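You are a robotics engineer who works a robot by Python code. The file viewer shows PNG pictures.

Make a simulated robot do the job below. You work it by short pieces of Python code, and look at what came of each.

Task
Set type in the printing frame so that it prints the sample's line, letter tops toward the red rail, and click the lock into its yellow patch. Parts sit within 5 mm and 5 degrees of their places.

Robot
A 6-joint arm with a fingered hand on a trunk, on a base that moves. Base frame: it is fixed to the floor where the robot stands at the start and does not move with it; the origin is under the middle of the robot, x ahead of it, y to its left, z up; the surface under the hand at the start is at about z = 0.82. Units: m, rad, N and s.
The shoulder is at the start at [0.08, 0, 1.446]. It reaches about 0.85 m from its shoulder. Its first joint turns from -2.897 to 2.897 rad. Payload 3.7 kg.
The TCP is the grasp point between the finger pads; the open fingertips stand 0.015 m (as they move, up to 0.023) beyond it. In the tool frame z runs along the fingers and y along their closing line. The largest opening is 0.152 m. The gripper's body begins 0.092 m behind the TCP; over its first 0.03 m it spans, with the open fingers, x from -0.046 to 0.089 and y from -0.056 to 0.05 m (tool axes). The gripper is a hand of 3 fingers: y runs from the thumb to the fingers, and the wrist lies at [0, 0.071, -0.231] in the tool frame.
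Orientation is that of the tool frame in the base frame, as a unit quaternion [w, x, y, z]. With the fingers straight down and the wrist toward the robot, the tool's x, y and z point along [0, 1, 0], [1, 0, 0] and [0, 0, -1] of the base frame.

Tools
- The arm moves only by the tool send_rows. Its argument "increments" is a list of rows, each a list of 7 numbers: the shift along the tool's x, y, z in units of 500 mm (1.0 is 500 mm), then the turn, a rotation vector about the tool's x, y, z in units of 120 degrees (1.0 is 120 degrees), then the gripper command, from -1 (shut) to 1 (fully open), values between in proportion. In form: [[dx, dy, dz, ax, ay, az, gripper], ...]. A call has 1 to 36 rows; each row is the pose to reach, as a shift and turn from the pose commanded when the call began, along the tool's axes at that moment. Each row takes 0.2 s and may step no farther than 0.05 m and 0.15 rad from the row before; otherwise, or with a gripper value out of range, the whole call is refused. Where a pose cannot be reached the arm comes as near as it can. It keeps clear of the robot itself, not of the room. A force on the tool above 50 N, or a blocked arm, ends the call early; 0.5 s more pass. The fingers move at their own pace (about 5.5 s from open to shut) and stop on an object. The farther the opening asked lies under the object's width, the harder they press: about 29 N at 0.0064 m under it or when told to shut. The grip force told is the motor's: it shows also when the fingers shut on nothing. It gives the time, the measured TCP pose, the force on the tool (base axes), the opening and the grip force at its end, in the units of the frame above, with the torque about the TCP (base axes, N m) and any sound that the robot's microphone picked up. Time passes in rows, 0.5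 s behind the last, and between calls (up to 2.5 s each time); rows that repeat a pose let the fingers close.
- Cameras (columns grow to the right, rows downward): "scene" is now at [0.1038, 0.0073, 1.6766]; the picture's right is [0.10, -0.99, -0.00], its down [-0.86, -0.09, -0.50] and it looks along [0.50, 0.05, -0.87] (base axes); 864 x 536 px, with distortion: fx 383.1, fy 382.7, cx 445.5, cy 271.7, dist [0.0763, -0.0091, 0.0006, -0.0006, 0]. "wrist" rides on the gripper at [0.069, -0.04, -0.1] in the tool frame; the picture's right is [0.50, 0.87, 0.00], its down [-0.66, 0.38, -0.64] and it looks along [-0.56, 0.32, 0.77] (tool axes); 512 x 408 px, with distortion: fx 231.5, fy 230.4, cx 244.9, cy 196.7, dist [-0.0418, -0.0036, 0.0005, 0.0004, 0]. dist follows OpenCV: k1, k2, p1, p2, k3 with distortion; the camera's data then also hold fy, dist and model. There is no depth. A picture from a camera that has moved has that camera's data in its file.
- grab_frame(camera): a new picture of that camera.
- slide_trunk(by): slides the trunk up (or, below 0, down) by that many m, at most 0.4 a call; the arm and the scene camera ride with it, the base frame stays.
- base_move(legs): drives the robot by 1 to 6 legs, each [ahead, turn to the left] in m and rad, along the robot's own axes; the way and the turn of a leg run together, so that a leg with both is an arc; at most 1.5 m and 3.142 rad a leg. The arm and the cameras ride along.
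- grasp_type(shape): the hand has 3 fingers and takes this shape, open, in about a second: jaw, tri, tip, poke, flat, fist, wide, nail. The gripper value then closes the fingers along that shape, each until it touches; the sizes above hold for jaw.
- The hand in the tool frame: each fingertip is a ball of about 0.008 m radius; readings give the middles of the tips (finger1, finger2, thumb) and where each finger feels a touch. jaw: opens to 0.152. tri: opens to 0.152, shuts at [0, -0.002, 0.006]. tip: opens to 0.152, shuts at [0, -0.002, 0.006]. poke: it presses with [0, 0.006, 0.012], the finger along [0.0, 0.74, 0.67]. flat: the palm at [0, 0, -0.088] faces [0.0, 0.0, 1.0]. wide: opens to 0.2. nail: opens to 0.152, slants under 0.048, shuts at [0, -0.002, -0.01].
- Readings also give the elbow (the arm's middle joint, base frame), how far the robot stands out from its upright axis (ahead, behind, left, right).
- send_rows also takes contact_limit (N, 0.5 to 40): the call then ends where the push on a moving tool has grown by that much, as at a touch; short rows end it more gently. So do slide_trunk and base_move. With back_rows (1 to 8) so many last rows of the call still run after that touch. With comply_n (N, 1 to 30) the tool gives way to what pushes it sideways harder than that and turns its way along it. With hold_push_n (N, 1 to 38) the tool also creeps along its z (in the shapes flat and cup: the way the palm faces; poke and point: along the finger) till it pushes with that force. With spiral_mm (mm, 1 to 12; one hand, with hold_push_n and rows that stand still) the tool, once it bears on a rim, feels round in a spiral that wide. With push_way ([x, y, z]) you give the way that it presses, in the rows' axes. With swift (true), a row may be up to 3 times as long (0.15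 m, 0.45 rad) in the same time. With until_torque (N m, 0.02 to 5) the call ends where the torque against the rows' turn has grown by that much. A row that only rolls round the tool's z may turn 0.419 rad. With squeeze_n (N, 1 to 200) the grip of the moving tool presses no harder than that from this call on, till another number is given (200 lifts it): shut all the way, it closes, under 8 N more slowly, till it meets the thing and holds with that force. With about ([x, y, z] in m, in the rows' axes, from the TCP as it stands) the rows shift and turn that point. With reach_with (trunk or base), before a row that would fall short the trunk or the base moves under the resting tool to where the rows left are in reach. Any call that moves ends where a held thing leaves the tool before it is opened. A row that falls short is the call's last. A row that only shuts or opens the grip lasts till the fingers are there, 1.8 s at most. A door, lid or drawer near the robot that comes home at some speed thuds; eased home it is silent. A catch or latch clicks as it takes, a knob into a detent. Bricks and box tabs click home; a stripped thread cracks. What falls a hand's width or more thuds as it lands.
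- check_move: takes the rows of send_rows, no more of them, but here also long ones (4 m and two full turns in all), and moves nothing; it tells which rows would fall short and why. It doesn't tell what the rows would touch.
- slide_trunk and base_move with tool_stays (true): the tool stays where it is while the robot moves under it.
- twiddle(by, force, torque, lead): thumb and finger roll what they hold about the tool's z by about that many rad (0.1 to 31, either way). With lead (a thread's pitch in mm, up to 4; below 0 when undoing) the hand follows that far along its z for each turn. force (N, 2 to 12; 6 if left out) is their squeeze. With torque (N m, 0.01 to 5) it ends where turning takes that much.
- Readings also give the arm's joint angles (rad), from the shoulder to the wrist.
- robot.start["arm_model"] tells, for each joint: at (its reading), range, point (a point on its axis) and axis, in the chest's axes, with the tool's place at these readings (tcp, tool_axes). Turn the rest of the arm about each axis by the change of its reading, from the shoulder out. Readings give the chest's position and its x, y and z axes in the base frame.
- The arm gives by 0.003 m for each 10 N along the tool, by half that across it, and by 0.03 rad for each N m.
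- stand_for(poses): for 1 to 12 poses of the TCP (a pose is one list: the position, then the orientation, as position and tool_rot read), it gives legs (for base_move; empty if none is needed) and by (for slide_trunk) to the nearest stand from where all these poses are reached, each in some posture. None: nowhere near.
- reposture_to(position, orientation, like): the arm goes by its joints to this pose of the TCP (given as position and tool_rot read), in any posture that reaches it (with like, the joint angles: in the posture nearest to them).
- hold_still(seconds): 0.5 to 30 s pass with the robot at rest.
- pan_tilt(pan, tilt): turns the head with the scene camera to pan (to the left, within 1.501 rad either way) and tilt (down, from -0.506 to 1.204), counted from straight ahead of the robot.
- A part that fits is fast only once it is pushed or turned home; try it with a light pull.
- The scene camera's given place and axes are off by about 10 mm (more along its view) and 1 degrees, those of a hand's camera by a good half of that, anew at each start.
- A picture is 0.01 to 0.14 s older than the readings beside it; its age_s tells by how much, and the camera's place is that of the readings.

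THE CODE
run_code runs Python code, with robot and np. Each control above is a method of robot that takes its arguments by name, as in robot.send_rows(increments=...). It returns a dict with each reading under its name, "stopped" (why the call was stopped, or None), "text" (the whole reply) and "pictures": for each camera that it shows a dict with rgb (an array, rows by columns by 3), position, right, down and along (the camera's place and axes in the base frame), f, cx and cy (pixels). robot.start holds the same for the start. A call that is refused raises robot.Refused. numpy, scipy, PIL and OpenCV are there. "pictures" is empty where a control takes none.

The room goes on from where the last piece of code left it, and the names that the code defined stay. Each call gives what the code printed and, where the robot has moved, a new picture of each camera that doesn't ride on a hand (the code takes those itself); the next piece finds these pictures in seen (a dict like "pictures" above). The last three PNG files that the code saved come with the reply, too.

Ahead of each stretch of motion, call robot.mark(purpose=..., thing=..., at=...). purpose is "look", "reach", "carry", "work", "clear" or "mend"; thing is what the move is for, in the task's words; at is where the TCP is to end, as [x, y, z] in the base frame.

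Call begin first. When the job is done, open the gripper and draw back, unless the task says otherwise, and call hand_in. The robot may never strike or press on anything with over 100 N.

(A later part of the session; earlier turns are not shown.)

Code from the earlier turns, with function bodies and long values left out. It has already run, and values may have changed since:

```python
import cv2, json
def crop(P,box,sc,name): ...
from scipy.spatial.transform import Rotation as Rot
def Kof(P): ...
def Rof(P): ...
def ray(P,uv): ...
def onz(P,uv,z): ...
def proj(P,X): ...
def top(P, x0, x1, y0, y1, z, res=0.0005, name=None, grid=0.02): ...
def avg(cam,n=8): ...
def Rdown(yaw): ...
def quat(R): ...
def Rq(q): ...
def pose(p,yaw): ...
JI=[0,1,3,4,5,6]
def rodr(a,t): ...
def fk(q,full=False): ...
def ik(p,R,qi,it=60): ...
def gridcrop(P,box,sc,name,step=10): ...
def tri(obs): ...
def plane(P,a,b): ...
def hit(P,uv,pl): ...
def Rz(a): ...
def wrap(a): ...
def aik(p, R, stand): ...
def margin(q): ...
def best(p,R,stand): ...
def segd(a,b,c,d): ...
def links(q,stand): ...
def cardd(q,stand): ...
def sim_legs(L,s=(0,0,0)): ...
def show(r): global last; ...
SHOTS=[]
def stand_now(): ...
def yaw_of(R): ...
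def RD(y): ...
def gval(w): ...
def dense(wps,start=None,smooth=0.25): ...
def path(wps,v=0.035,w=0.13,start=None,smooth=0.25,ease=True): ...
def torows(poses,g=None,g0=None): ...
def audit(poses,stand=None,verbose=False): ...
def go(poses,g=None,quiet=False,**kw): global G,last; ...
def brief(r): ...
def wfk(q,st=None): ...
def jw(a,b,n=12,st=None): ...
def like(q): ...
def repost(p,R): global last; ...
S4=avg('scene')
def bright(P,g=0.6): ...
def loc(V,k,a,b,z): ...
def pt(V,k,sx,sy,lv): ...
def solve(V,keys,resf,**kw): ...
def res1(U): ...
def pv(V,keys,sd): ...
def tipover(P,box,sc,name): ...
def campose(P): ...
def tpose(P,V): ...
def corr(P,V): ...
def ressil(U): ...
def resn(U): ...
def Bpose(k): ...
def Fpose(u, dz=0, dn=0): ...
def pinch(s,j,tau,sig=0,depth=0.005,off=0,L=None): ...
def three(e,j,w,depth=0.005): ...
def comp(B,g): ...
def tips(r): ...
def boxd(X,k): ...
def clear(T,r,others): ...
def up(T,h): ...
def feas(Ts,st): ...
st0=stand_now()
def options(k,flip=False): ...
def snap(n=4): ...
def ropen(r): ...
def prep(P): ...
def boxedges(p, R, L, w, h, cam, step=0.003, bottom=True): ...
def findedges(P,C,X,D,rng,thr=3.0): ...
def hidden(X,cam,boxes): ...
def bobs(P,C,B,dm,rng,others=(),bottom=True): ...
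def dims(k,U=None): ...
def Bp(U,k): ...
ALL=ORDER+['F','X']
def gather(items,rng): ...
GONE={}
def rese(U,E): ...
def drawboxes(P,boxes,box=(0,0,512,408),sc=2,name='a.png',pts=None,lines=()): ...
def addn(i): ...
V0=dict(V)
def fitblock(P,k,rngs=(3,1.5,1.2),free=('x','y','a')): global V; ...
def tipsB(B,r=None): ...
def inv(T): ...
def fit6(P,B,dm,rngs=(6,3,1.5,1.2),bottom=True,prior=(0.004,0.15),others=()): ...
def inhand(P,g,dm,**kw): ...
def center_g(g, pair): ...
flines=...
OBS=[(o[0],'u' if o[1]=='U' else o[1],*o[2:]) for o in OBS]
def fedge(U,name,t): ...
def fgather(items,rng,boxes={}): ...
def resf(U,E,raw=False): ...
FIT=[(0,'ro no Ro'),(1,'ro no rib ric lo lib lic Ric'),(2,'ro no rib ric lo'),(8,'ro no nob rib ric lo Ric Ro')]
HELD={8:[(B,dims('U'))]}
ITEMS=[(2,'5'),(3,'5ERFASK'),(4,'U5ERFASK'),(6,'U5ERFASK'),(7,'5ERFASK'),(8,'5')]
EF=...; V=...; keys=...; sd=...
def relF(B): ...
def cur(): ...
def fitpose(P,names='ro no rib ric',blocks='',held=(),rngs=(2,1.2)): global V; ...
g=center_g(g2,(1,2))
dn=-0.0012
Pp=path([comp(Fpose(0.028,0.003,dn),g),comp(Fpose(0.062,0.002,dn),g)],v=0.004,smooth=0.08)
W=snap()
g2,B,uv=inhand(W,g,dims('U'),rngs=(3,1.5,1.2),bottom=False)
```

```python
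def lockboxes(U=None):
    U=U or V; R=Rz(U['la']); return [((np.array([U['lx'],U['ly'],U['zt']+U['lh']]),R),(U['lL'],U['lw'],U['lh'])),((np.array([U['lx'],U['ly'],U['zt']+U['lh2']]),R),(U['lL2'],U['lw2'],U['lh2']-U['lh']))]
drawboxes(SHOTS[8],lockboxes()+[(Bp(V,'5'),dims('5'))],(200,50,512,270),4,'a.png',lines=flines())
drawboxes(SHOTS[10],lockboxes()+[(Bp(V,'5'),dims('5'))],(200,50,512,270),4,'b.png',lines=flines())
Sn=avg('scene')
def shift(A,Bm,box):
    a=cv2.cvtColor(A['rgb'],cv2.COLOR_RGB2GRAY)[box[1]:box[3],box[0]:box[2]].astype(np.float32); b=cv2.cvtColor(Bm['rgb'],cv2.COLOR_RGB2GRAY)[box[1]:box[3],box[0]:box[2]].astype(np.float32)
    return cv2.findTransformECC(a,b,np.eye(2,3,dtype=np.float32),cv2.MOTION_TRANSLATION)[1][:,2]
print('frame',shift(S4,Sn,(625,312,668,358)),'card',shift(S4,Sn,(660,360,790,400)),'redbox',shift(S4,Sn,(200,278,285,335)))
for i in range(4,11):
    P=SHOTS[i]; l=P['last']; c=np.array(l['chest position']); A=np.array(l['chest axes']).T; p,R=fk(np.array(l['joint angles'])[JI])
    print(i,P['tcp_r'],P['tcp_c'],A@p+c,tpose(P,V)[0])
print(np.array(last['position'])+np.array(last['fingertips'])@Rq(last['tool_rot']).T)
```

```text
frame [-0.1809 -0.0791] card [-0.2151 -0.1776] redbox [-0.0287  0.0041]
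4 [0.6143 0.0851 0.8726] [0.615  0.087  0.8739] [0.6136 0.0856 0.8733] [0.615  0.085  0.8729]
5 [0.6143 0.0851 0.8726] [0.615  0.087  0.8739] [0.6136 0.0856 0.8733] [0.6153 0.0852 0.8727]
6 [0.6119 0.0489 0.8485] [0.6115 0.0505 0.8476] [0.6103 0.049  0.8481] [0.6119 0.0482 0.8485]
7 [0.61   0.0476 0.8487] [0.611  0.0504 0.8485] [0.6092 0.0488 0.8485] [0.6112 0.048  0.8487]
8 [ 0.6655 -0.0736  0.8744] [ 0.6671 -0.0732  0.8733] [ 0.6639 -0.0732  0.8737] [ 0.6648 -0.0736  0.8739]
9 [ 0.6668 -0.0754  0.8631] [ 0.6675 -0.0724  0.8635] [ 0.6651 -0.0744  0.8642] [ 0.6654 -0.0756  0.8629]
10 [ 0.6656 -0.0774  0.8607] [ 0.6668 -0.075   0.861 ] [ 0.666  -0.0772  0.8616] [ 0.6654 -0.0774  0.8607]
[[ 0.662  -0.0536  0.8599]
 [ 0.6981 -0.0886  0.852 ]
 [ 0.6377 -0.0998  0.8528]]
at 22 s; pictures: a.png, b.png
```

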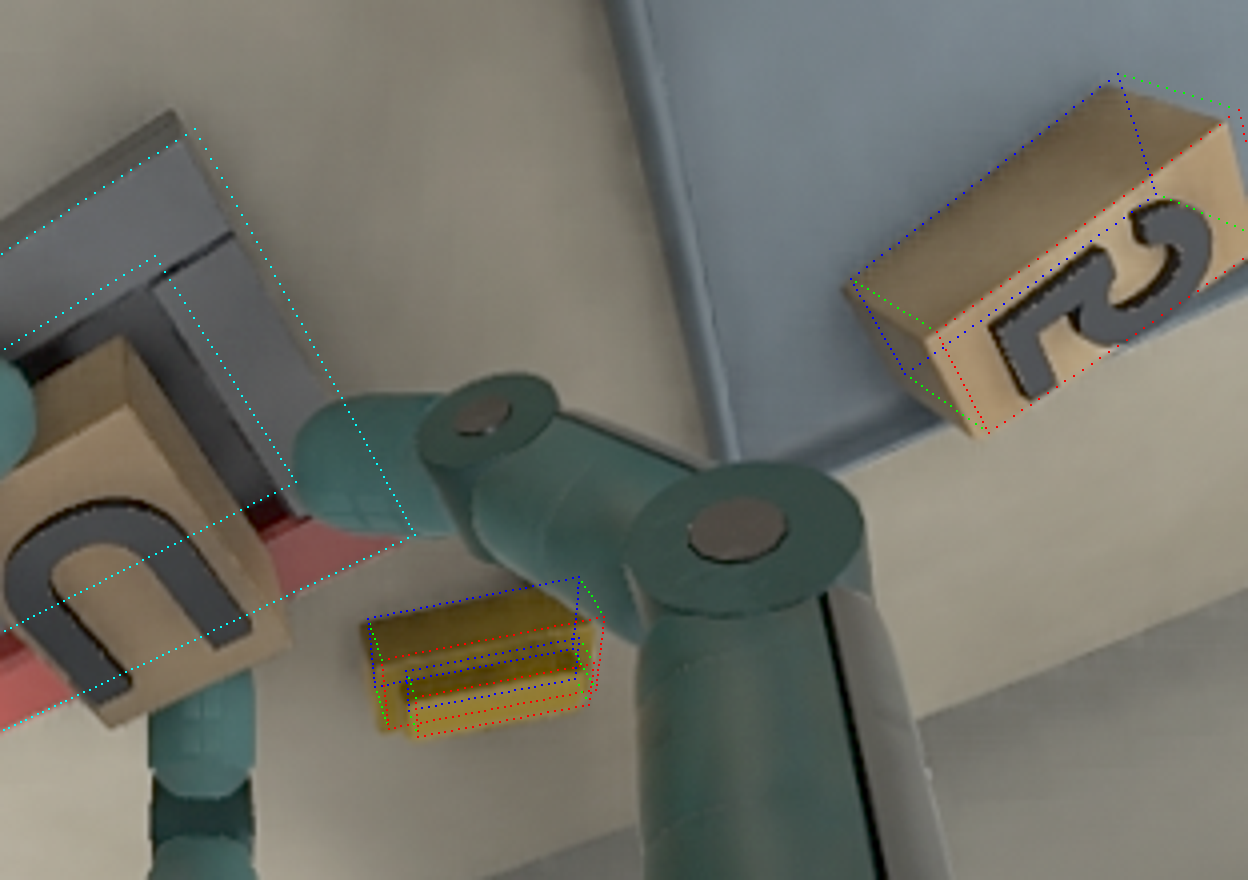

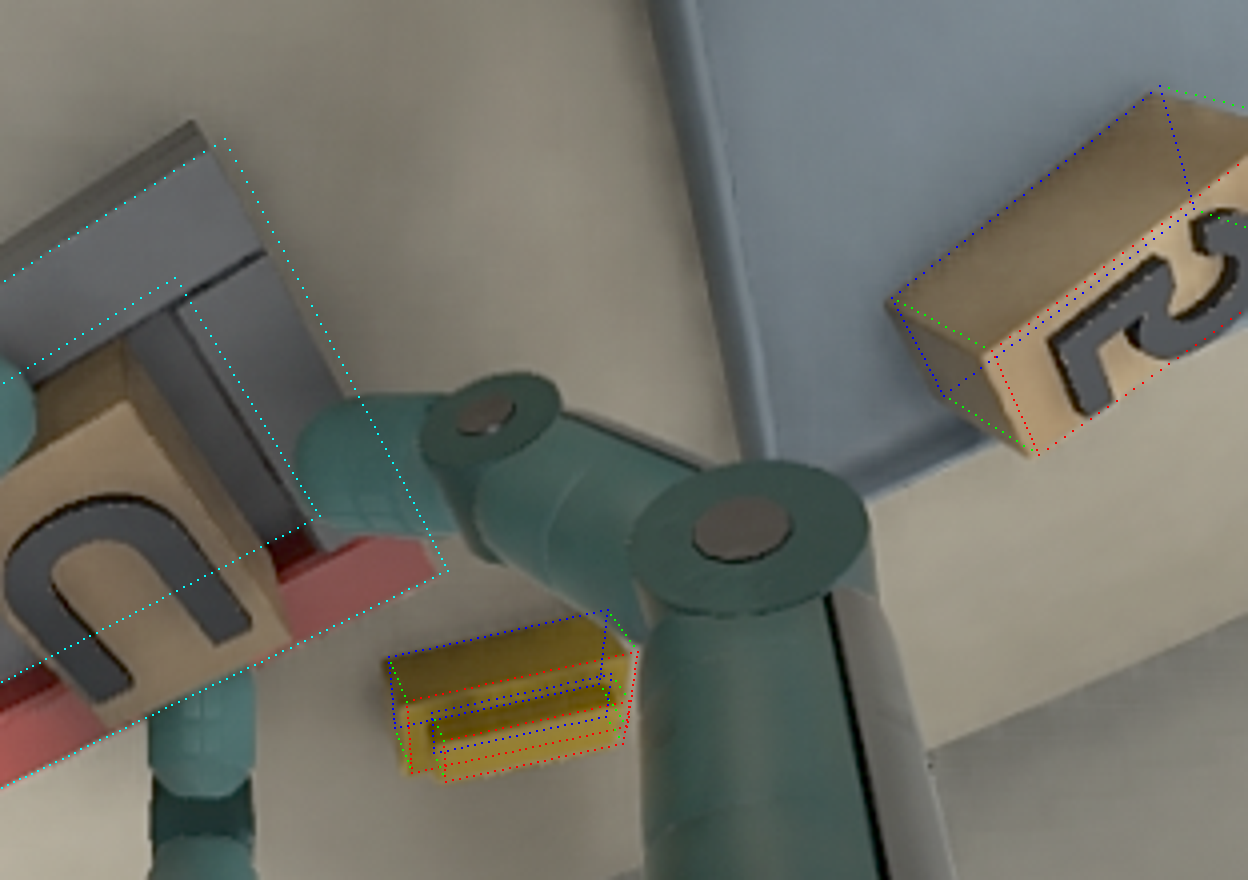

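```python
def lockobs(P,rng):
    C=corr(P,V); LB=lockboxes(); return [bobs(P,C,LB[0][0],LB[0][1],rng,[LB[1]]),bobs(P,C,LB[1][0],LB[1][1],rng,[],False)]
def resl(U,P,LO):
    C=corr(P,U); r=[]
    for (B,dm),(u,uv,n) in zip(lockboxes(U),LO):
        if len(u): e=((proj(C,B[0]+(u*[dm[0]/2,dm[1]/2,dm[2]])@B[1].T)-uv)*n).sum(1); r.append(np.sign(e)*np.sqrt(np.log1p((e/0.5)**2))*0.6)
    return np.concatenate(r) if r else []
def fitpose(P,names='ro no rib ric',blocks='',held=(),rngs=(3,2,1.2),lock=False,init=None,sp=0.002):
    global V
    i=P['i']; addn(i); keys=['n%d_%d'%(i,j) for j in range(6)]
    if init is not None: V.update(zip(keys,init))
    for rng in rngs:
        EF=fgather([(i,names)],rng,{i:list(held)}) if names else []; E=gather([(i,blocks)],rng) if blocks else []; LO=lockobs(P,rng) if lock else None
        nf=sum(len(e[2]) for e in EF); nb=sum(len(e[2]) for e in E)
        V,s,sd=solve(V,keys,lambda U:np.r_[[U[k]/(sp if j<3 else 0.004) for j,k in enumerate(keys)],resf(U,EF) if nf else [],rese(U,E) if nb else [],resl(U,P,LO) if lock else []],max_nfev=20)
    print('pose fix',nf,nb,len(s.fun),'pts rms %.2f'%np.sqrt(np.mean(s.fun**2)),np.round([V[k]*1000 for k in keys],1))
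for i in (8,9,10):
    P=SHOTS[i]
    fitpose(P,'ro no nob rib ric lo',blocks='5',lock=True,held=[(comp(tpose(P,V),inv(g)),dims('U'))],init=[-0.001,0.002,0,0,0,0],rngs=(2,1.5,1.2))
    g2,B,uv=inhand(P,g,dims('U'),rngs=(2,1.5,1.2),bottom=(i==8)); relF(B); print(np.round((g2[0]+P['tips']@g2[1].T)*1000,1))
drawboxes(SHOTS[10],[],(170,100,330,245),8,'a.png')
drawboxes(SHOTS[9],[],(170,100,330,245),8,'b.png')
```

```text
pose fix 65 71 209 pts rms 0.29 [-1.3  2.1 -0.6 -1.4 -0.1  4.6]
fit6 59 pts rms 0.21 d mm [ 0.9 -0.1  0.4] deg [ 1.4  0.3 -0.2] sd [0.3 0.2 0.5] [0.5 0.6 0.4]
in frame: n -0.3 u 22.2 dz 19.9 rot [-1.3 -0.2 -0.2]
[[ -0.9  40.   -0.6]
 [ 31.   -1.2  -5.4]
 [-31.9  -1.5  -6.3]]
pose fix 62 64 219 pts rms 0.33 [-2.2  2.1  0.4 -0.5 -1.  -2.4]
fit6 38 pts rms 0.31 d mm [ 0.6 -0.  -0.1] deg [-0.2 -0.1  0. ] sd [0.7 0.4 1.1] [1.4 0.9 0.5]
in frame: n -0.6 u 24.1 dz 8.8 rot [-1.9 -0.4  0.3]
[[ -0.2  43.3   0.9]
 [ 31.3  -1.2  -5.1]
 [-32.5  -2.7  -6. ]]
pose fix 58 62 213 pts rms 0.29 [-0.6  1.7  0.1 -0.7 -1.3 -1.1]
fit6 37 pts rms 0.29 d mm [0.4 0.2 0.6] deg [ 0.6 -0.1 -0.1] sd [0.9 0.4 1.3] [1.8 1.4 0.6]
in frame: n -0.8 u 26.1 dz 6.5 rot [ 0.4 -0.   0.1]
[[  0.4  39.1   0.4]
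 [ 30.1  -1.5  -7.2]
 [-31.4  -2.3  -6.4]]
at 22 s; pictures: a.png, b.png
```

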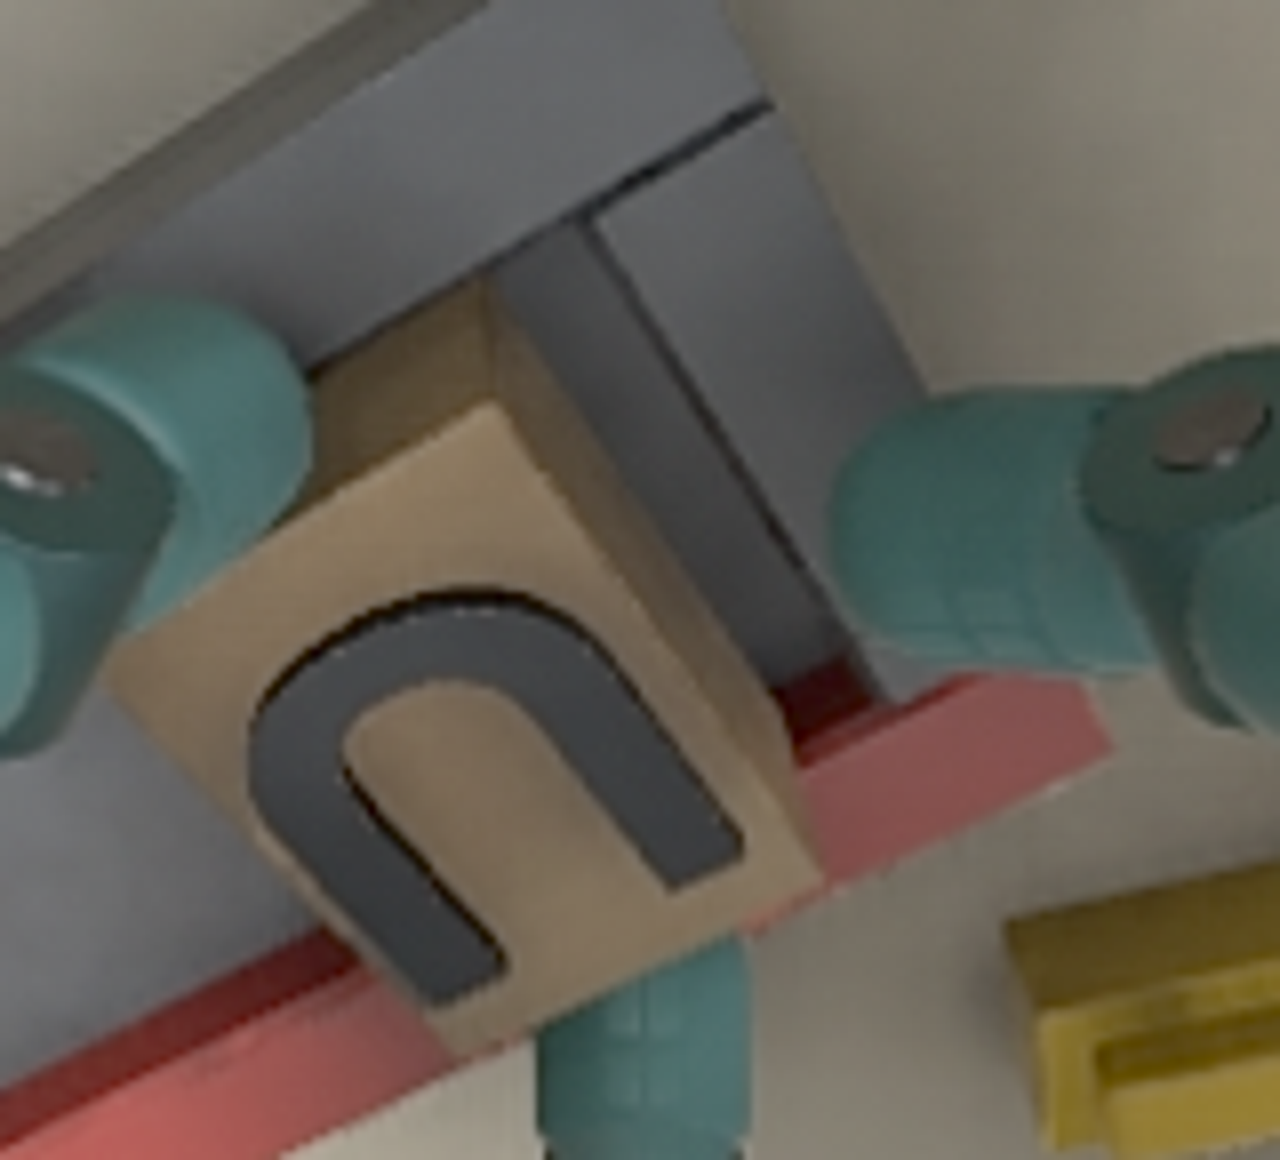

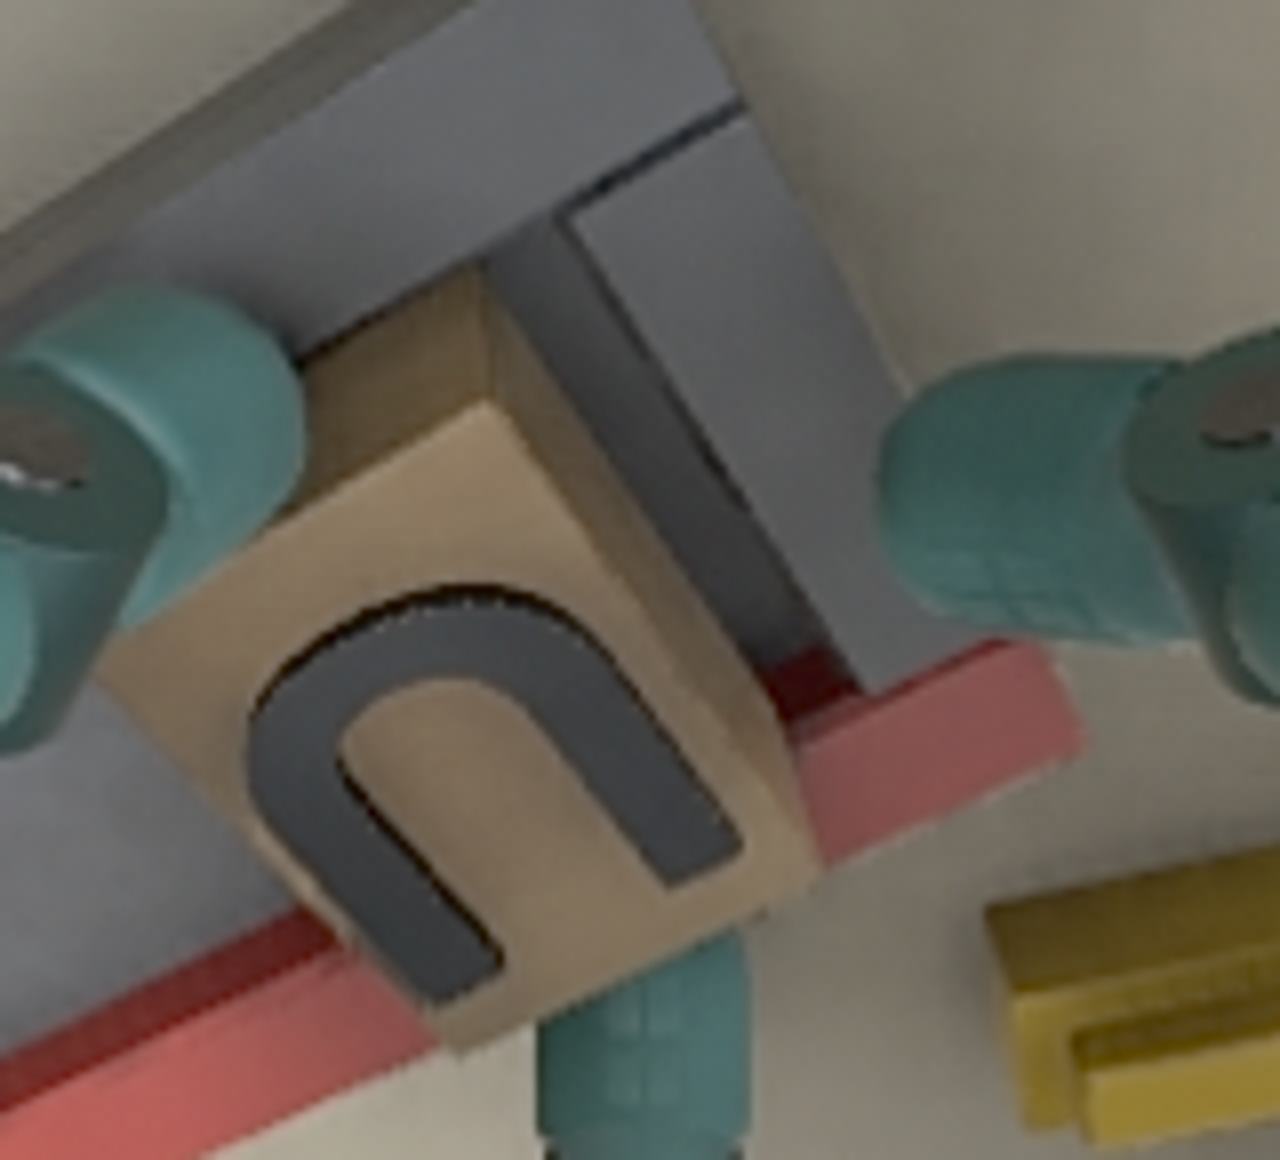

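```python
FN=Rz(V['fa'])[:,0]; FU=-Rz(V['fa'])[:,1]
p,R=cur()
Pp=path([(p+[0,0,0.0012]+FU*0.002,R),(p+[0,0,0.0012]+FU*0.037+FN*0.0004,R)],v=0.005,smooth=0.05)
r=go(Pp,contact_limit=6); W=snap()
fitpose(W,'ro no nob rib ric lo',lock=True,held=[(comp(cur(),inv(g)),dims('U'))],init=[-0.001,0.002,0,0,0,0])
g2,B,uv=inhand(W,g,dims('U'),rngs=(3,1.5,1.2),bottom=False); print(tipsB(B)); relF(B)
drawboxes(W,[(B,dims('U'))],(110,40,400,290),4,'a.png',lines=flines())
```

```text
stopped: None | yaw 39.4 | t: 24.7 | position: [0.6717, -0.1131, 0.8609] | ft_force: [-0.9, 1.3, 2.5] | torque: [-0.03, 0.04, -0.02] | gripper_width: 0.0531 | finger_force: 4.3 | fingertips: [[0.0247, 0.0129, 0.0051], [-0.0311, 0.0181, 0.0056], [0.0, -0.0362, 0.0058]] | touch: [-, [-0.0278, 0.0118, 0.008], [-0.0026, -0.0322, 0.0081]] | joint angles: [0.293, 0.634, 0.0, 0.59, -0.384, -1.74, -0.792] | joints allow a turn about the tool's z of: [0.175, -2.094] | chest position: [0.1887, -0.0632, 1.4713]
  err mm [ 0.2 -1.  -1.1] deg [ 0.5  -0.01 -0.09]
shot 11 cam-read mm [ 0.4  0.2 -0.6]
pose fix 79 0 122 pts rms 0.30 [-0.4  0.9  0.1  0.5 -0.  -0.1]
fit6 42 pts rms 0.40 d mm [ 2.8 -1.3 -2.1] deg [ 3.1 -2.9  1.1] sd [0.8 0.4 1.1] [1.3 1.1 0.5]
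[[ -2.4  44.   -0.2]
 [ 28.8  -2.4  -4.5]
 [-33.7  -1.1  -2.1]]
in frame: n 1.7 u 64.7 dz 3.8 rot [ 3.4 -2.9  1.2]
at 25 s; pictures: scene, a.png
```

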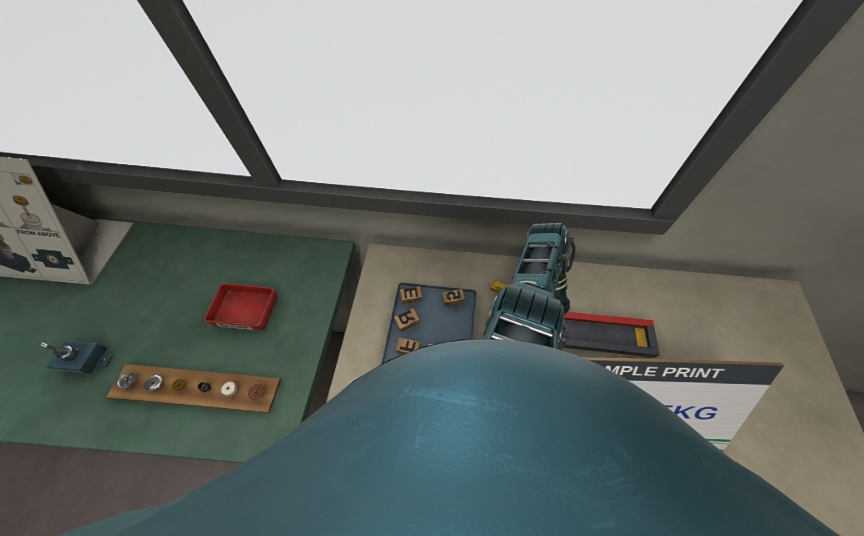

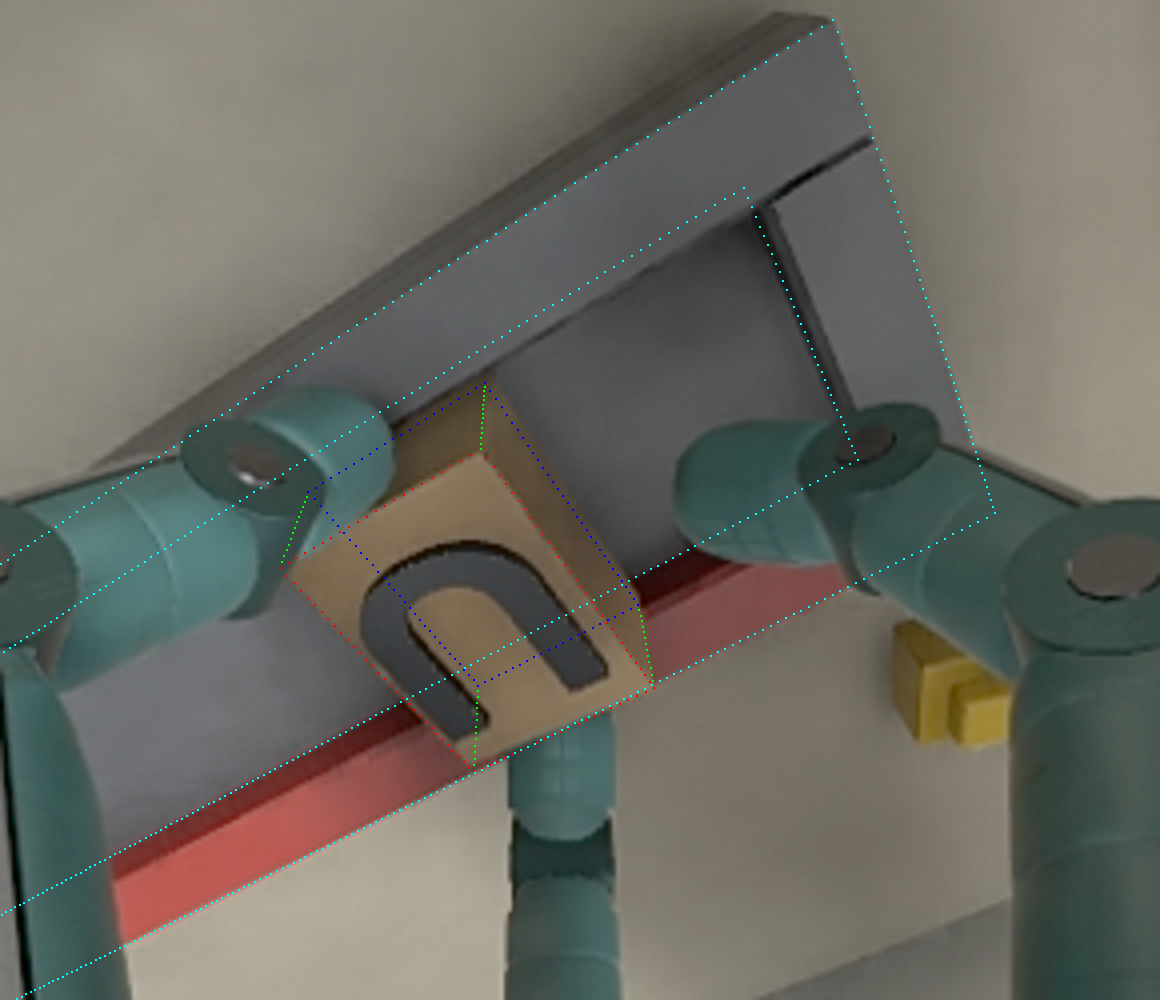

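```python
p,R=cur(); robot.mark(purpose='clear',thing='type U',at=list(map(float,p+[0,0,0.02])))
r=go([(p+[0,0,0.0012],R)]*2,gval(0.070)); W=snap()
fitpose(W,'ro no nob rib ric lo',lock=True,held=[(comp(cur(),inv(g)),dims('U'))],init=[-0.001,0.002,0,0,0,0])
B,uv=fit6(W,Fpose(0.0635),dims('U'),rngs=(6,3,1.5,1.2),bottom=False,prior=(0.004,0.02)); print(tipsB(B)); relF(B)
drawboxes(W,[(B,dims('U'))],(110,40,400,290),4,'a.png',lines=flines())
```

```text
stopped: None | yaw 39.4 | t: 25.6 | position: [0.6734, -0.1127, 0.8609] | ft_force: [0.3, -0.2, 0.6] | torque: [-0.04, 0.0, 0.0] | gripper_width: 0.0624 | finger_force: 0.0 | fingertips: [[0.0285, 0.0179, 0.0051], [-0.0346, 0.0201, 0.0068], [-0.0009, -0.042, 0.0062]] | touch: [-, -, [-0.0055, -0.0454, 0.0148]] | joint angles: [0.293, 0.63, 0.0, 0.602, -0.384, -1.744, -0.794] | joints allow a turn about the tool's z of: [0.175, -2.094] | chest position: [0.1896, -0.0618, 1.4714]
  err mm [ 2.1 -0.5 -1.3] deg [ 0.02 -0.15 -0.01]
shot 12 cam-read mm [ 0.7 -0.1  0.3]
pose fix 79 0 135 pts rms 0.26 [-0.9  0.5  0.6 -0.3 -1.2  0.8]
fit6 46 pts rms 0.23 d mm [ 0.1 -1.2  1.3] deg [-0.  -0.3  0.1] sd [0.4 0.3 0.7] [0.8 0.6 0.4]
[[  2.5  49.7   5.4]
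 [ 35.8  -3.3  -2.2]
 [-34.8  -5.1  -2.2]]
in frame: n 0.1 u 64.7 dz 1.3 rot [-0.  -0.3  0.1]
at 26 s; pictures: scene, a.png
```

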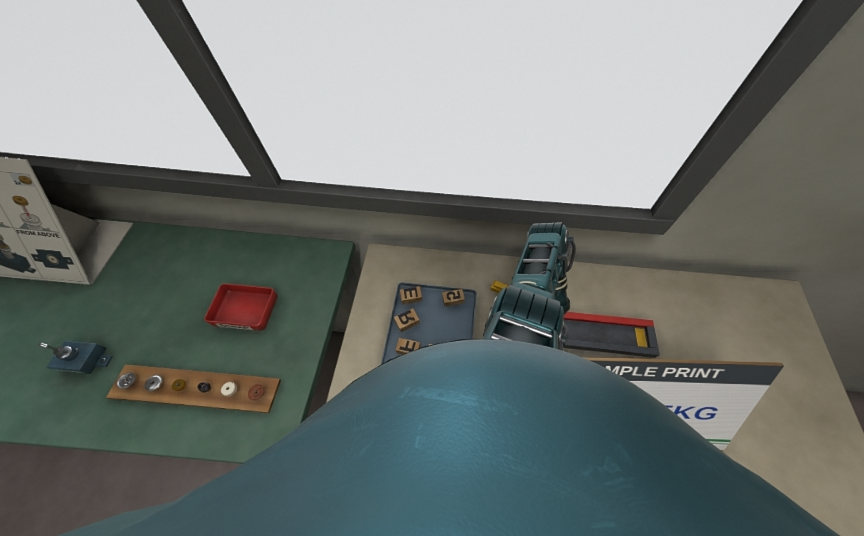

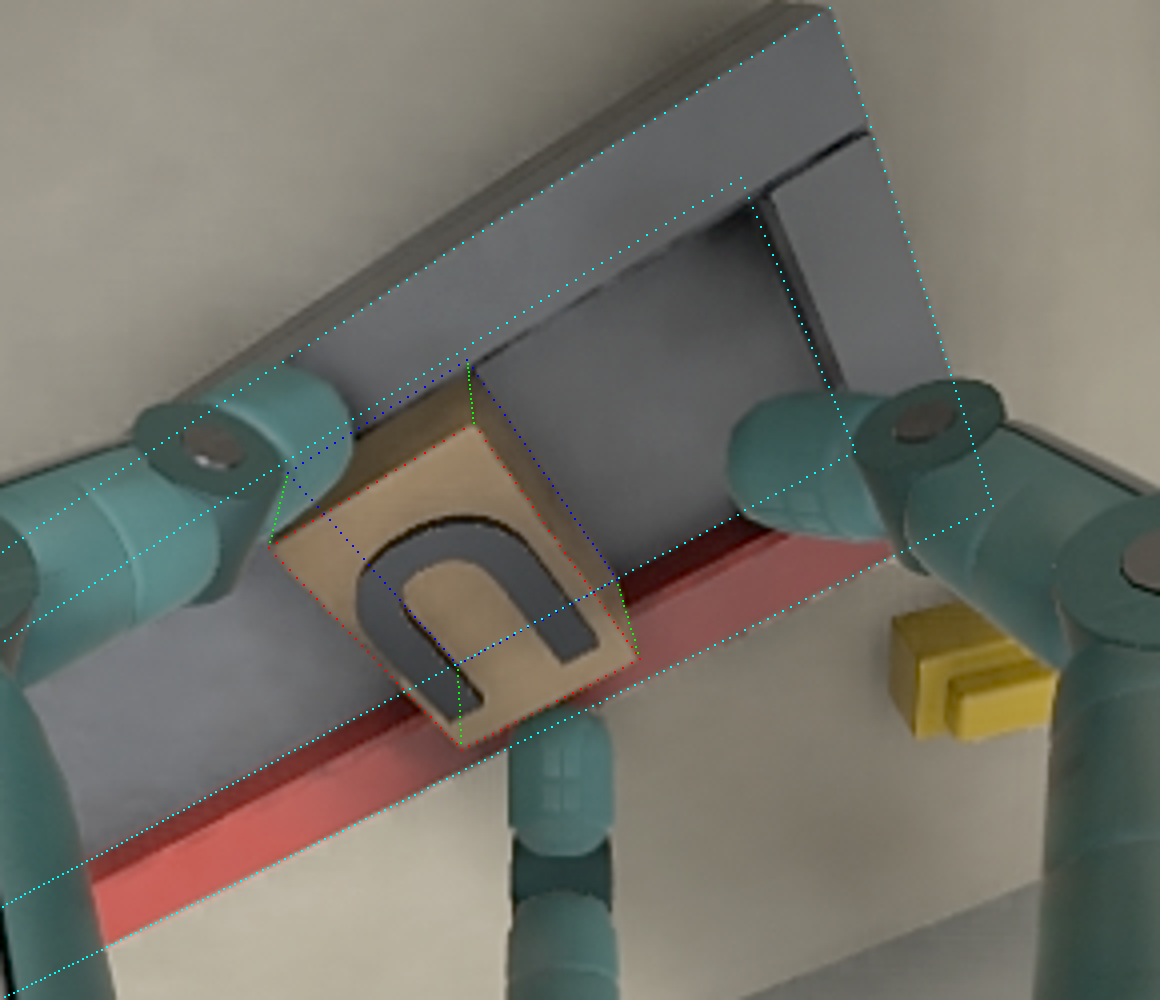

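```python
RB=0.0068   # tip radius when pressed on a piece
ZTIP=0.855  # lowest height of the tips' middles over the rails
def clear(T,r,others,rad=0.0095):
    X=np.array([T[0]+T[1]@(t*[1+0.1*a,1+0.1*a,1]-[0,0,0.025*a]) for t in tips(r) for a in (0,0.3,0.6,1)])
    return min([(round((boxd(X,o).min()-rad)*1000,1),o) for o in others])
ROPEN=0.043
def zrange(Ts,cmin=0.065,mmin=0.03):
    o=[]
    for z in np.arange(1.34,1.4751,0.01):
        m,c,j=feas(Ts,(*st0[:3],z))
        if m>mmin and c>cmin: o.append((z,m,c,j))
    return o
def fz(o): return '%.2f-%.2f m%.2f c%d j%+.1f'%(o[0][0],o[-1][0],max(a[1] for a in o),o[-1][2]*1000,o[-1][3])
def opt2(k,others,u0,u1,flip=False,fam=None,offs=(0,)):
    B=Bpose(k)
    if flip: B=(B[0],B[1]@Rz(np.pi))
    for s in (1,-1):
      for j in range(3):
        if fam and (s,j) not in fam: continue
        for tau in ((0,8,16) if s>0 else (20,30)):
          for off in offs:
            g=pinch(s,j,tau,depth=0.004,off=off); T=comp(B,g); cl=clear(T,ROPEN,others)
            if cl[0]<0: continue
            b=zrange([comp(Fpose(u0,0.006),g),comp(Fpose(u1,0.006),g),comp(Fpose(u0,0.02),g)])
            if not b: continue
            a=zrange([T,up(T,0.03)])
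            if a: print(k,flip,(s,j,tau,off),cl,'pick',int(yaw_of(T[1])),fz(a),'| place',int(yaw_of(Fpose(0)[1]@g[1])),fz(b))
st0=stand_now()
opt2('R','EAS25KGF',0.022,0.057,offs=(0,-0.004))
opt2('E','AS25KGF',0.021,0.105)
for f in (False,True): opt2('S','A25KGF',0.02,0.045,f)
opt2('A','25KGF',0.06,0.075)
opt2('2','5KGFX',0.02,0.052)
opt2('5','KGF',0.02,0.06)
opt2('K','GF',0.023,0.065)
opt2('G','FX',0.023,0.023)
```

```text
R False (1, 0, 16, 0) (np.float64(3.1), 'F') pick 162 1.34-1.47 m0.59 c234 j-2.2 | place 38 1.46-1.47 m0.12 c117 j-0.9
R False (1, 0, 16, -0.004) (np.float64(4.7), 'F') pick 162 1.34-1.47 m0.59 c235 j-2.2 | place 38 1.46-1.46 m0.07 c108 j-0.9
R False (-1, 0, 30, 0) (np.float64(14.5), 'F') pick 339 1.38-1.47 m0.31 c160 j+0.5 | place 216 1.42-1.47 m0.64 c72 j+2.4
R False (-1, 0, 30, -0.004) (np.float64(17.7), 'F') pick 339 1.38-1.47 m0.32 c161 j+0.5 | place 216 1.44-1.47 m0.65 c70 j+2.4
R False (-1, 1, 20, 0) (np.float64(9.5), 'E') pick 104 1.35-1.47 m0.40 c232 j-1.0 | place 341 1.47-1.47 m0.04 c119 j+0.5
R False (-1, 1, 20, -0.004) (np.float64(10.1), 'E') pick 104 1.35-1.47 m0.40 c231 j-1.0 | place 341 1.47-1.47 m0.05 c119 j+0.4
R False (-1, 1, 30, 0) (np.float64(14.5), 'F') pick 106 1.34-1.47 m0.54 c228 j-0.9 | place 343 1.47-1.47 m0.08 c124 j+0.6
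R False (-1, 1, 30, -0.004) (np.float64(17.7), 'F') pick 106 1.34-1.47 m0.54 c229 j-0.9 | place 343 1.47-1.47 m0.08 c123 j+0.6
R False (-1, 2, 20, 0) (np.float64(9.5), 'E') pick 223 1.34-1.47 m0.43 c181 j+2.6 | place 99 1.34-1.47 m0.47 c114 j-1.4
R False (-1, 2, 20, -0.004) (np.float64(10.1), 'E') pick 223 1.34-1.47 m0.43 c182 j+2.6 | place 99 1.34-1.47 m0.48 c111 j-1.4
R False (-1, 2, 30, 0) (np.float64(14.5), 'F') pick 223 1.34-1.47 m0.92 c173 j+2.1 | place 99 1.34-1.47 m0.41 c133 j-1.2
R False (-1, 2, 30, -0.004) (np.float64(17.7), 'F') pick 223 1.34-1.47 m0.92 c174 j+2.1 | place 99 1.34-1.47 m0.42 c130 j-1.2
E False (1, 0, 0, 0) (np.float64(29.3), '5') pick 327 1.37-1.38 m0.09 c179 j+1.1 | place 39 1.46-1.47 m0.08 c126 j-0.7
E False (1, 0, 8, 0) (np.float64(28.7), '5') pick 327 1.37-1.44 m0.29 c195 j+0.9 | place 39 1.46-1.46 m0.04 c111 j-0.8
E False (-1, 1, 30, 0) (np.float64(32.5), '5') pick 270 1.34-1.35 m0.30 c179 j+2.2 | place 343 1.47-1.47 m0.08 c123 j+0.6
S False (-1, 0, 30, 0) (np.float64(6.4), 'A') pick 220 1.34-1.47 m0.30 c187 j+2.8 | place 216 1.34-1.47 m0.64 c80 j+2.4
S False (-1, 2, 20, 0) (np.float64(8.9), 'A') pick 104 1.43-1.47 m0.12 c195 j-1.3 | place 99 1.34-1.47 m0.47 c121 j-1.4
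S False (-1, 2, 30, 0) (np.float64(6.4), 'A') pick 104 1.47-1.47 m0.04 c224 j-1.2 | place 99 1.34-1.47 m0.41 c140 j-1.2
S True (1, 0, 0, 0) (np.float64(9.6), 'K') pick 224 1.34-1.47 m0.73 c78 j+2.2 | place 39 1.46-1.47 m0.08 c122 j-0.7
S True (1, 0, 8, 0) (np.float64(9.6), 'K') pick 224 1.34-1.47 m0.62 c109 j+2.4 | place 39 1.46-1.47 m0.09 c118 j-0.8
S True (1, 0, 16, 0) (np.float64(9.5), 'K') pick 223 1.34-1.47 m0.47 c140 j+2.5 | place 38 1.46-1.47 m0.12 c117 j-0.9
S True (1, 2, 0, 0) (np.float64(9.6), 'K') pick 104 1.38-1.47 m0.29 c135 j-1.5 | place 279 1.46-1.47 m0.27 c72 j+1.2
S True (1, 2, 8, 0) (np.float64(9.6), 'K') pick 104 1.40-1.47 m0.22 c160 j-1.4 | place 279 1.46-1.47 m0.24 c74 j+1.1
S True (1, 2, 16, 0) (np.float64(9.5), 'K') pick 104 1.42-1.47 m0.15 c183 j-1.3 | place 279 1.46-1.46 m0.18 c73 j+1.1
S True (-1, 1, 20, 0) (np.float64(5.9), 'A') pick 165 1.34-1.47 m0.32 c89 j-2.7 | place 341 1.47-1.47 m0.04 c119 j+0.5
A False (1, 0, 0, 0) (np.float64(3.2), 'F') pick 315 1.47-1.47 m0.05 c127 j+1.1 | place 39 1.45-1.47 m0.14 c119 j-0.7
A False (1, 0, 8, 0) (np.float64(3.4), 'F') pick 315 1.44-1.47 m0.12 c124 j+1.0 | place 39 1.45-1.47 m0.15 c117 j-0.8
A False (1, 0, 16, 0) (np.float64(3.5), 'F') pick 314 1.41-1.47 m0.22 c121 j+1.0 | place 38 1.44-1.46 m0.14 c113 j-1.0
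A False (1, 2, 0, 0) (np.float64(3.2), 'F') pick 195 1.45-1.47 m0.04 c173 j-3.0 | place 279 1.45-1.47 m0.26 c79 j+1.1
A False (1, 2, 8, 0) (np.float64(3.4), 'F') pick 195 1.38-1.47 m0.10 c171 j-2.9 | place 279 1.45-1.47 m0.24 c85 j+1.0
A False (1, 2, 16, 0) (np.float64(3.5), 'F') pick 195 1.34-1.47 m0.23 c171 j-2.8 | place 279 1.44-1.44 m0.11 c72 j+1.0
A False (-1, 1, 20, 0) (np.float64(0.8), 'F') pick 257 1.36-1.47 m0.39 c125 j+2.2 | place 341 1.47-1.47 m0.08 c117 j+0.4
A False (-1, 1, 30, 0) (np.float64(0.1), 'F') pick 258 1.38-1.47 m0.31 c129 j+2.2 | place 343 1.46-1.47 m0.11 c121 j+0.5
2 False (1, 1, 0, 0) (np.float64(26.9), 'X') pick 152 1.37-1.47 m0.34 c266 j-1.6 | place 159 1.46-1.47 m0.23 c68 j-2.7
2 False (1, 2, 0, 0) (np.float64(26.9), 'X') pick 272 1.34-1.47 m0.72 c223 j+2.1 | place 279 1.46-1.47 m0.27 c72 j+1.2
2 False (1, 2, 8, 0) (np.float64(26.5), 'X') pick 272 1.34-1.47 m0.72 c199 j+1.9 | place 279 1.46-1.47 m0.24 c74 j+1.1
2 False (-1, 0, 30, 0) (np.float64(15.6), 'G') pick 208 1.34-1.47 m0.34 c265 j-2.7 | place 216 1.40-1.47 m0.64 c75 j+2.4
5 False (1, 0, 8, 0) (np.float64(101.6), 'F') pick 325 1.41-1.45 m0.20 c154 j+0.7 | place 39 1.46-1.47 m0.09 c120 j-0.8
5 False (1, 0, 16, 0) (np.float64(98.6), 'F') pick 325 1.40-1.47 m0.28 c139 j+0.7 | place 38 1.46-1.46 m0.06 c108 j-0.9
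5 False (1, 2, 0, 0) (np.float64(104.6), 'F') pick 206 1.34-1.47 m0.12 c145 j+2.9 | place 279 1.46-1.47 m0.27 c72 j+1.2
5 False (1, 2, 8, 0) (np.float64(101.6), 'F') pick 206 1.34-1.47 m0.19 c135 j+2.8 | place 279 1.46-1.47 m0.24 c74 j+1.1
5 False (-1, 0, 30, 0) (np.float64(102.6), 'F') pick 142 1.34-1.40 m0.42 c193 j-2.3 | place 216 1.44-1.47 m0.63 c70 j+2.4
5 False (-1, 1, 20, 0) (np.float64(98.9), 'F') pick 267 1.34-1.44 m0.43 c158 j+1.9 | place 341 1.47-1.47 m0.04 c119 j+0.5
5 False (-1, 1, 30, 0) (np.float64(102.6), 'F') pick 269 1.34-1.37 m0.24 c141 j+2.0 | place 343 1.47-1.47 m0.08 c123 j+0.6
K False (1, 0, 0, 0) (np.float64(44.2), 'G') pick 224 1.34-1.47 m0.56 c124 j+2.1 | place 39 1.46-1.47 m0.08 c120 j-0.7
K False (1, 0, 8, 0) (np.float64(43.1), 'G') pick 224 1.34-1.47 m0.53 c147 j+2.4 | place 39 1.46-1.47 m0.09 c119 j-0.8
K False (1, 0, 16, 0) (np.float64(41.3), 'G') pick 223 1.34-1.47 m0.34 c170 j+2.7 | place 38 1.46-1.46 m0.07 c108 j-0.9
K False (1, 2, 0, 0) (np.float64(44.1), 'G') pick 104 1.41-1.47 m0.22 c150 j-1.4 | place 279 1.46-1.47 m0.27 c72 j+1.2
K False (1, 2, 8, 0) (np.float64(43.1), 'G') pick 104 1.44-1.47 m0.11 c174 j-1.3 | place 279 1.46-1.47 m0.24 c75 j+1.1
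K False (-1, 1, 20, 0) (np.float64(7.5), 'G') pick 165 1.34-1.47 m0.30 c122 j-2.7 | place 341 1.47-1.47 m0.04 c119 j+0.5
K False (-1, 1, 30, 0) (np.float64(17.3), 'G') pick 167 1.34-1.41 m0.12 c97 j-2.9 | place 343 1.47-1.47 m0.08 c123 j+0.6
G False (1, 0, 0, 0) (np.float64(49.5), 'X') pick 165 1.34-1.47 m0.62 c231 j-1.9 | place 39 1.46-1.47 m0.08 c127 j-0.7
G False (1, 0, 8, 0) (np.float64(49.6), 'X') pick 164 1.34-1.47 m0.52 c238 j-2.0 | place 39 1.46-1.47 m0.09 c119 j-0.8
G False (1, 0, 16, 0) (np.float64(49.5), 'X') pick 164 1.36-1.47 m0.40 c248 j-2.1 | place 38 1.46-1.47 m0.12 c117 j-0.9
G False (1, 1, 0, 0) (np.float64(49.5), 'X') pick 285 1.34-1.47 m0.42 c148 j+1.6 | place 159 1.34-1.47 m0.31 c84 j-2.7
G False (1, 1, 8, 0) (np.float64(49.6), 'X') pick 285 1.38-1.47 m0.33 c160 j+1.8 | place 159 1.46-1.47 m0.19 c68 j-2.8
G False (-1, 0, 20, 0) (np.float64(27.3), 'F') pick 343 1.46-1.47 m0.09 c156 j+0.6 | place 218 1.43-1.47 m0.77 c73 j+2.2
G False (-1, 0, 30, 0) (np.float64(32.9), 'X') pick 341 1.41-1.47 m0.22 c144 j+0.4 | place 216 1.34-1.47 m0.65 c94 j+2.4
G False (-1, 1, 20, 0) (np.float64(27.3), 'F') pick 106 1.40-1.47 m0.27 c230 j-0.9 | place 341 1.47-1.47 m0.04 c121 j+0.5
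G False (-1, 1, 30, 0) (np.float64(32.9), 'X') pick 108 1.34-1.47 m0.46 c224 j-0.7 | place 343 1.47-1.47 m0.08 c133 j+0.6
G False (-1, 2, 20, 0) (np.float64(27.3), 'F') pick 225 1.34-1.47 m0.61 c201 j+2.3 | place 99 1.34-1.47 m0.48 c135 j-1.4
G False (-1, 2, 30, 0) (np.float64(32.9), 'X') pick 225 1.34-1.47 m0.55 c202 j+1.5 | place 99 1.34-1.47 m0.42 c155 j-1.2
at 26 s; pictures: none, as the robot has not moved
```

```python
def safe(Pp):
    for i in range(0,1):
        c=robot.check_move(increments=torows(Pp[:36]))
        if 'would fall short' in c['text']: print(c['text']); raise RuntimeError('falls short')
def L3(p): return [float(round(x,4)) for x in p]
def present(i): return [k for k in ALL if GONE.get(k,999)>i]
def hoverfit(k,ref=None):
    W=snap(); oth=''.join(o for o in present(W['i']) if o!=k and o in (ref or '5ERFASK'))
    if oth: fitpose(W,'',blocks=oth)
    x0=(V[k+'x'],V[k+'y']); fitblock(W,k,(5,3,1.5,1.2)); print('moved mm',np.round((np.array([V[k+'x'],V[k+'y']])-x0)*1000,1))
    drawboxes(W,[(Bp(V,o),dims(o)) for o in present(W['i'])],(0,0,512,340),2.5,'a.png'); return W
g=pinch(1,0,15,depth=0.004,off=-0.001); T=comp(Bpose('R'),g); print(clear(T,ROPEN,'EF'))
Pp=path([up(cur(),0.02),up(T,0.03),up(T,0.022)],v=0.025); audit(Pp); safe(Pp)
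robot.mark(purpose='reach',thing='type R',at=L3(T[0]))
go(Pp,gval(0.070)); W=hoverfit('R')
```

```text
(np.float64(2.4), 'F')
rows 19 margin 0.14 card 0.116 jump 0.10
stopped: None | yaw 162.1 | t: 30.0 | position: [0.596, 0.1567, 0.8753] | ft_force: [0.7, 0.0, -0.5] | torque: [0.0, 0.01, -0.01] | gripper_width: 0.0699 | finger_force: 0.1 | fingertips: [[0.0374, 0.022, 0.0066], [-0.037, 0.0223, 0.0052], [-0.0002, -0.0446, 0.0061]] | joint angles: [-0.524, 0.339, 0.0, 1.159, -0.595, -1.381, -2.129] | joints allow a turn about the tool's z of: [0.873, -0.698] | chest position: [0.1896, -0.0619, 1.4715]
  err mm [0.7 0.1 0.1] deg [-0.01  0.17 -0.14]
shot 13 cam-read mm [-0.2  1.9 -1.1]
pose fix 0 230 236 pts rms 0.31 [ 1.4 -0.4 -0.7  1.   1.  -3.7]
42 pts rms 0.44 Rx 606.5±0.2; Ry 167.0±0.2; Ra 133.3±0.6
moved mm [0.2 0.2]
at 30 s; pictures: scene, a.png
```

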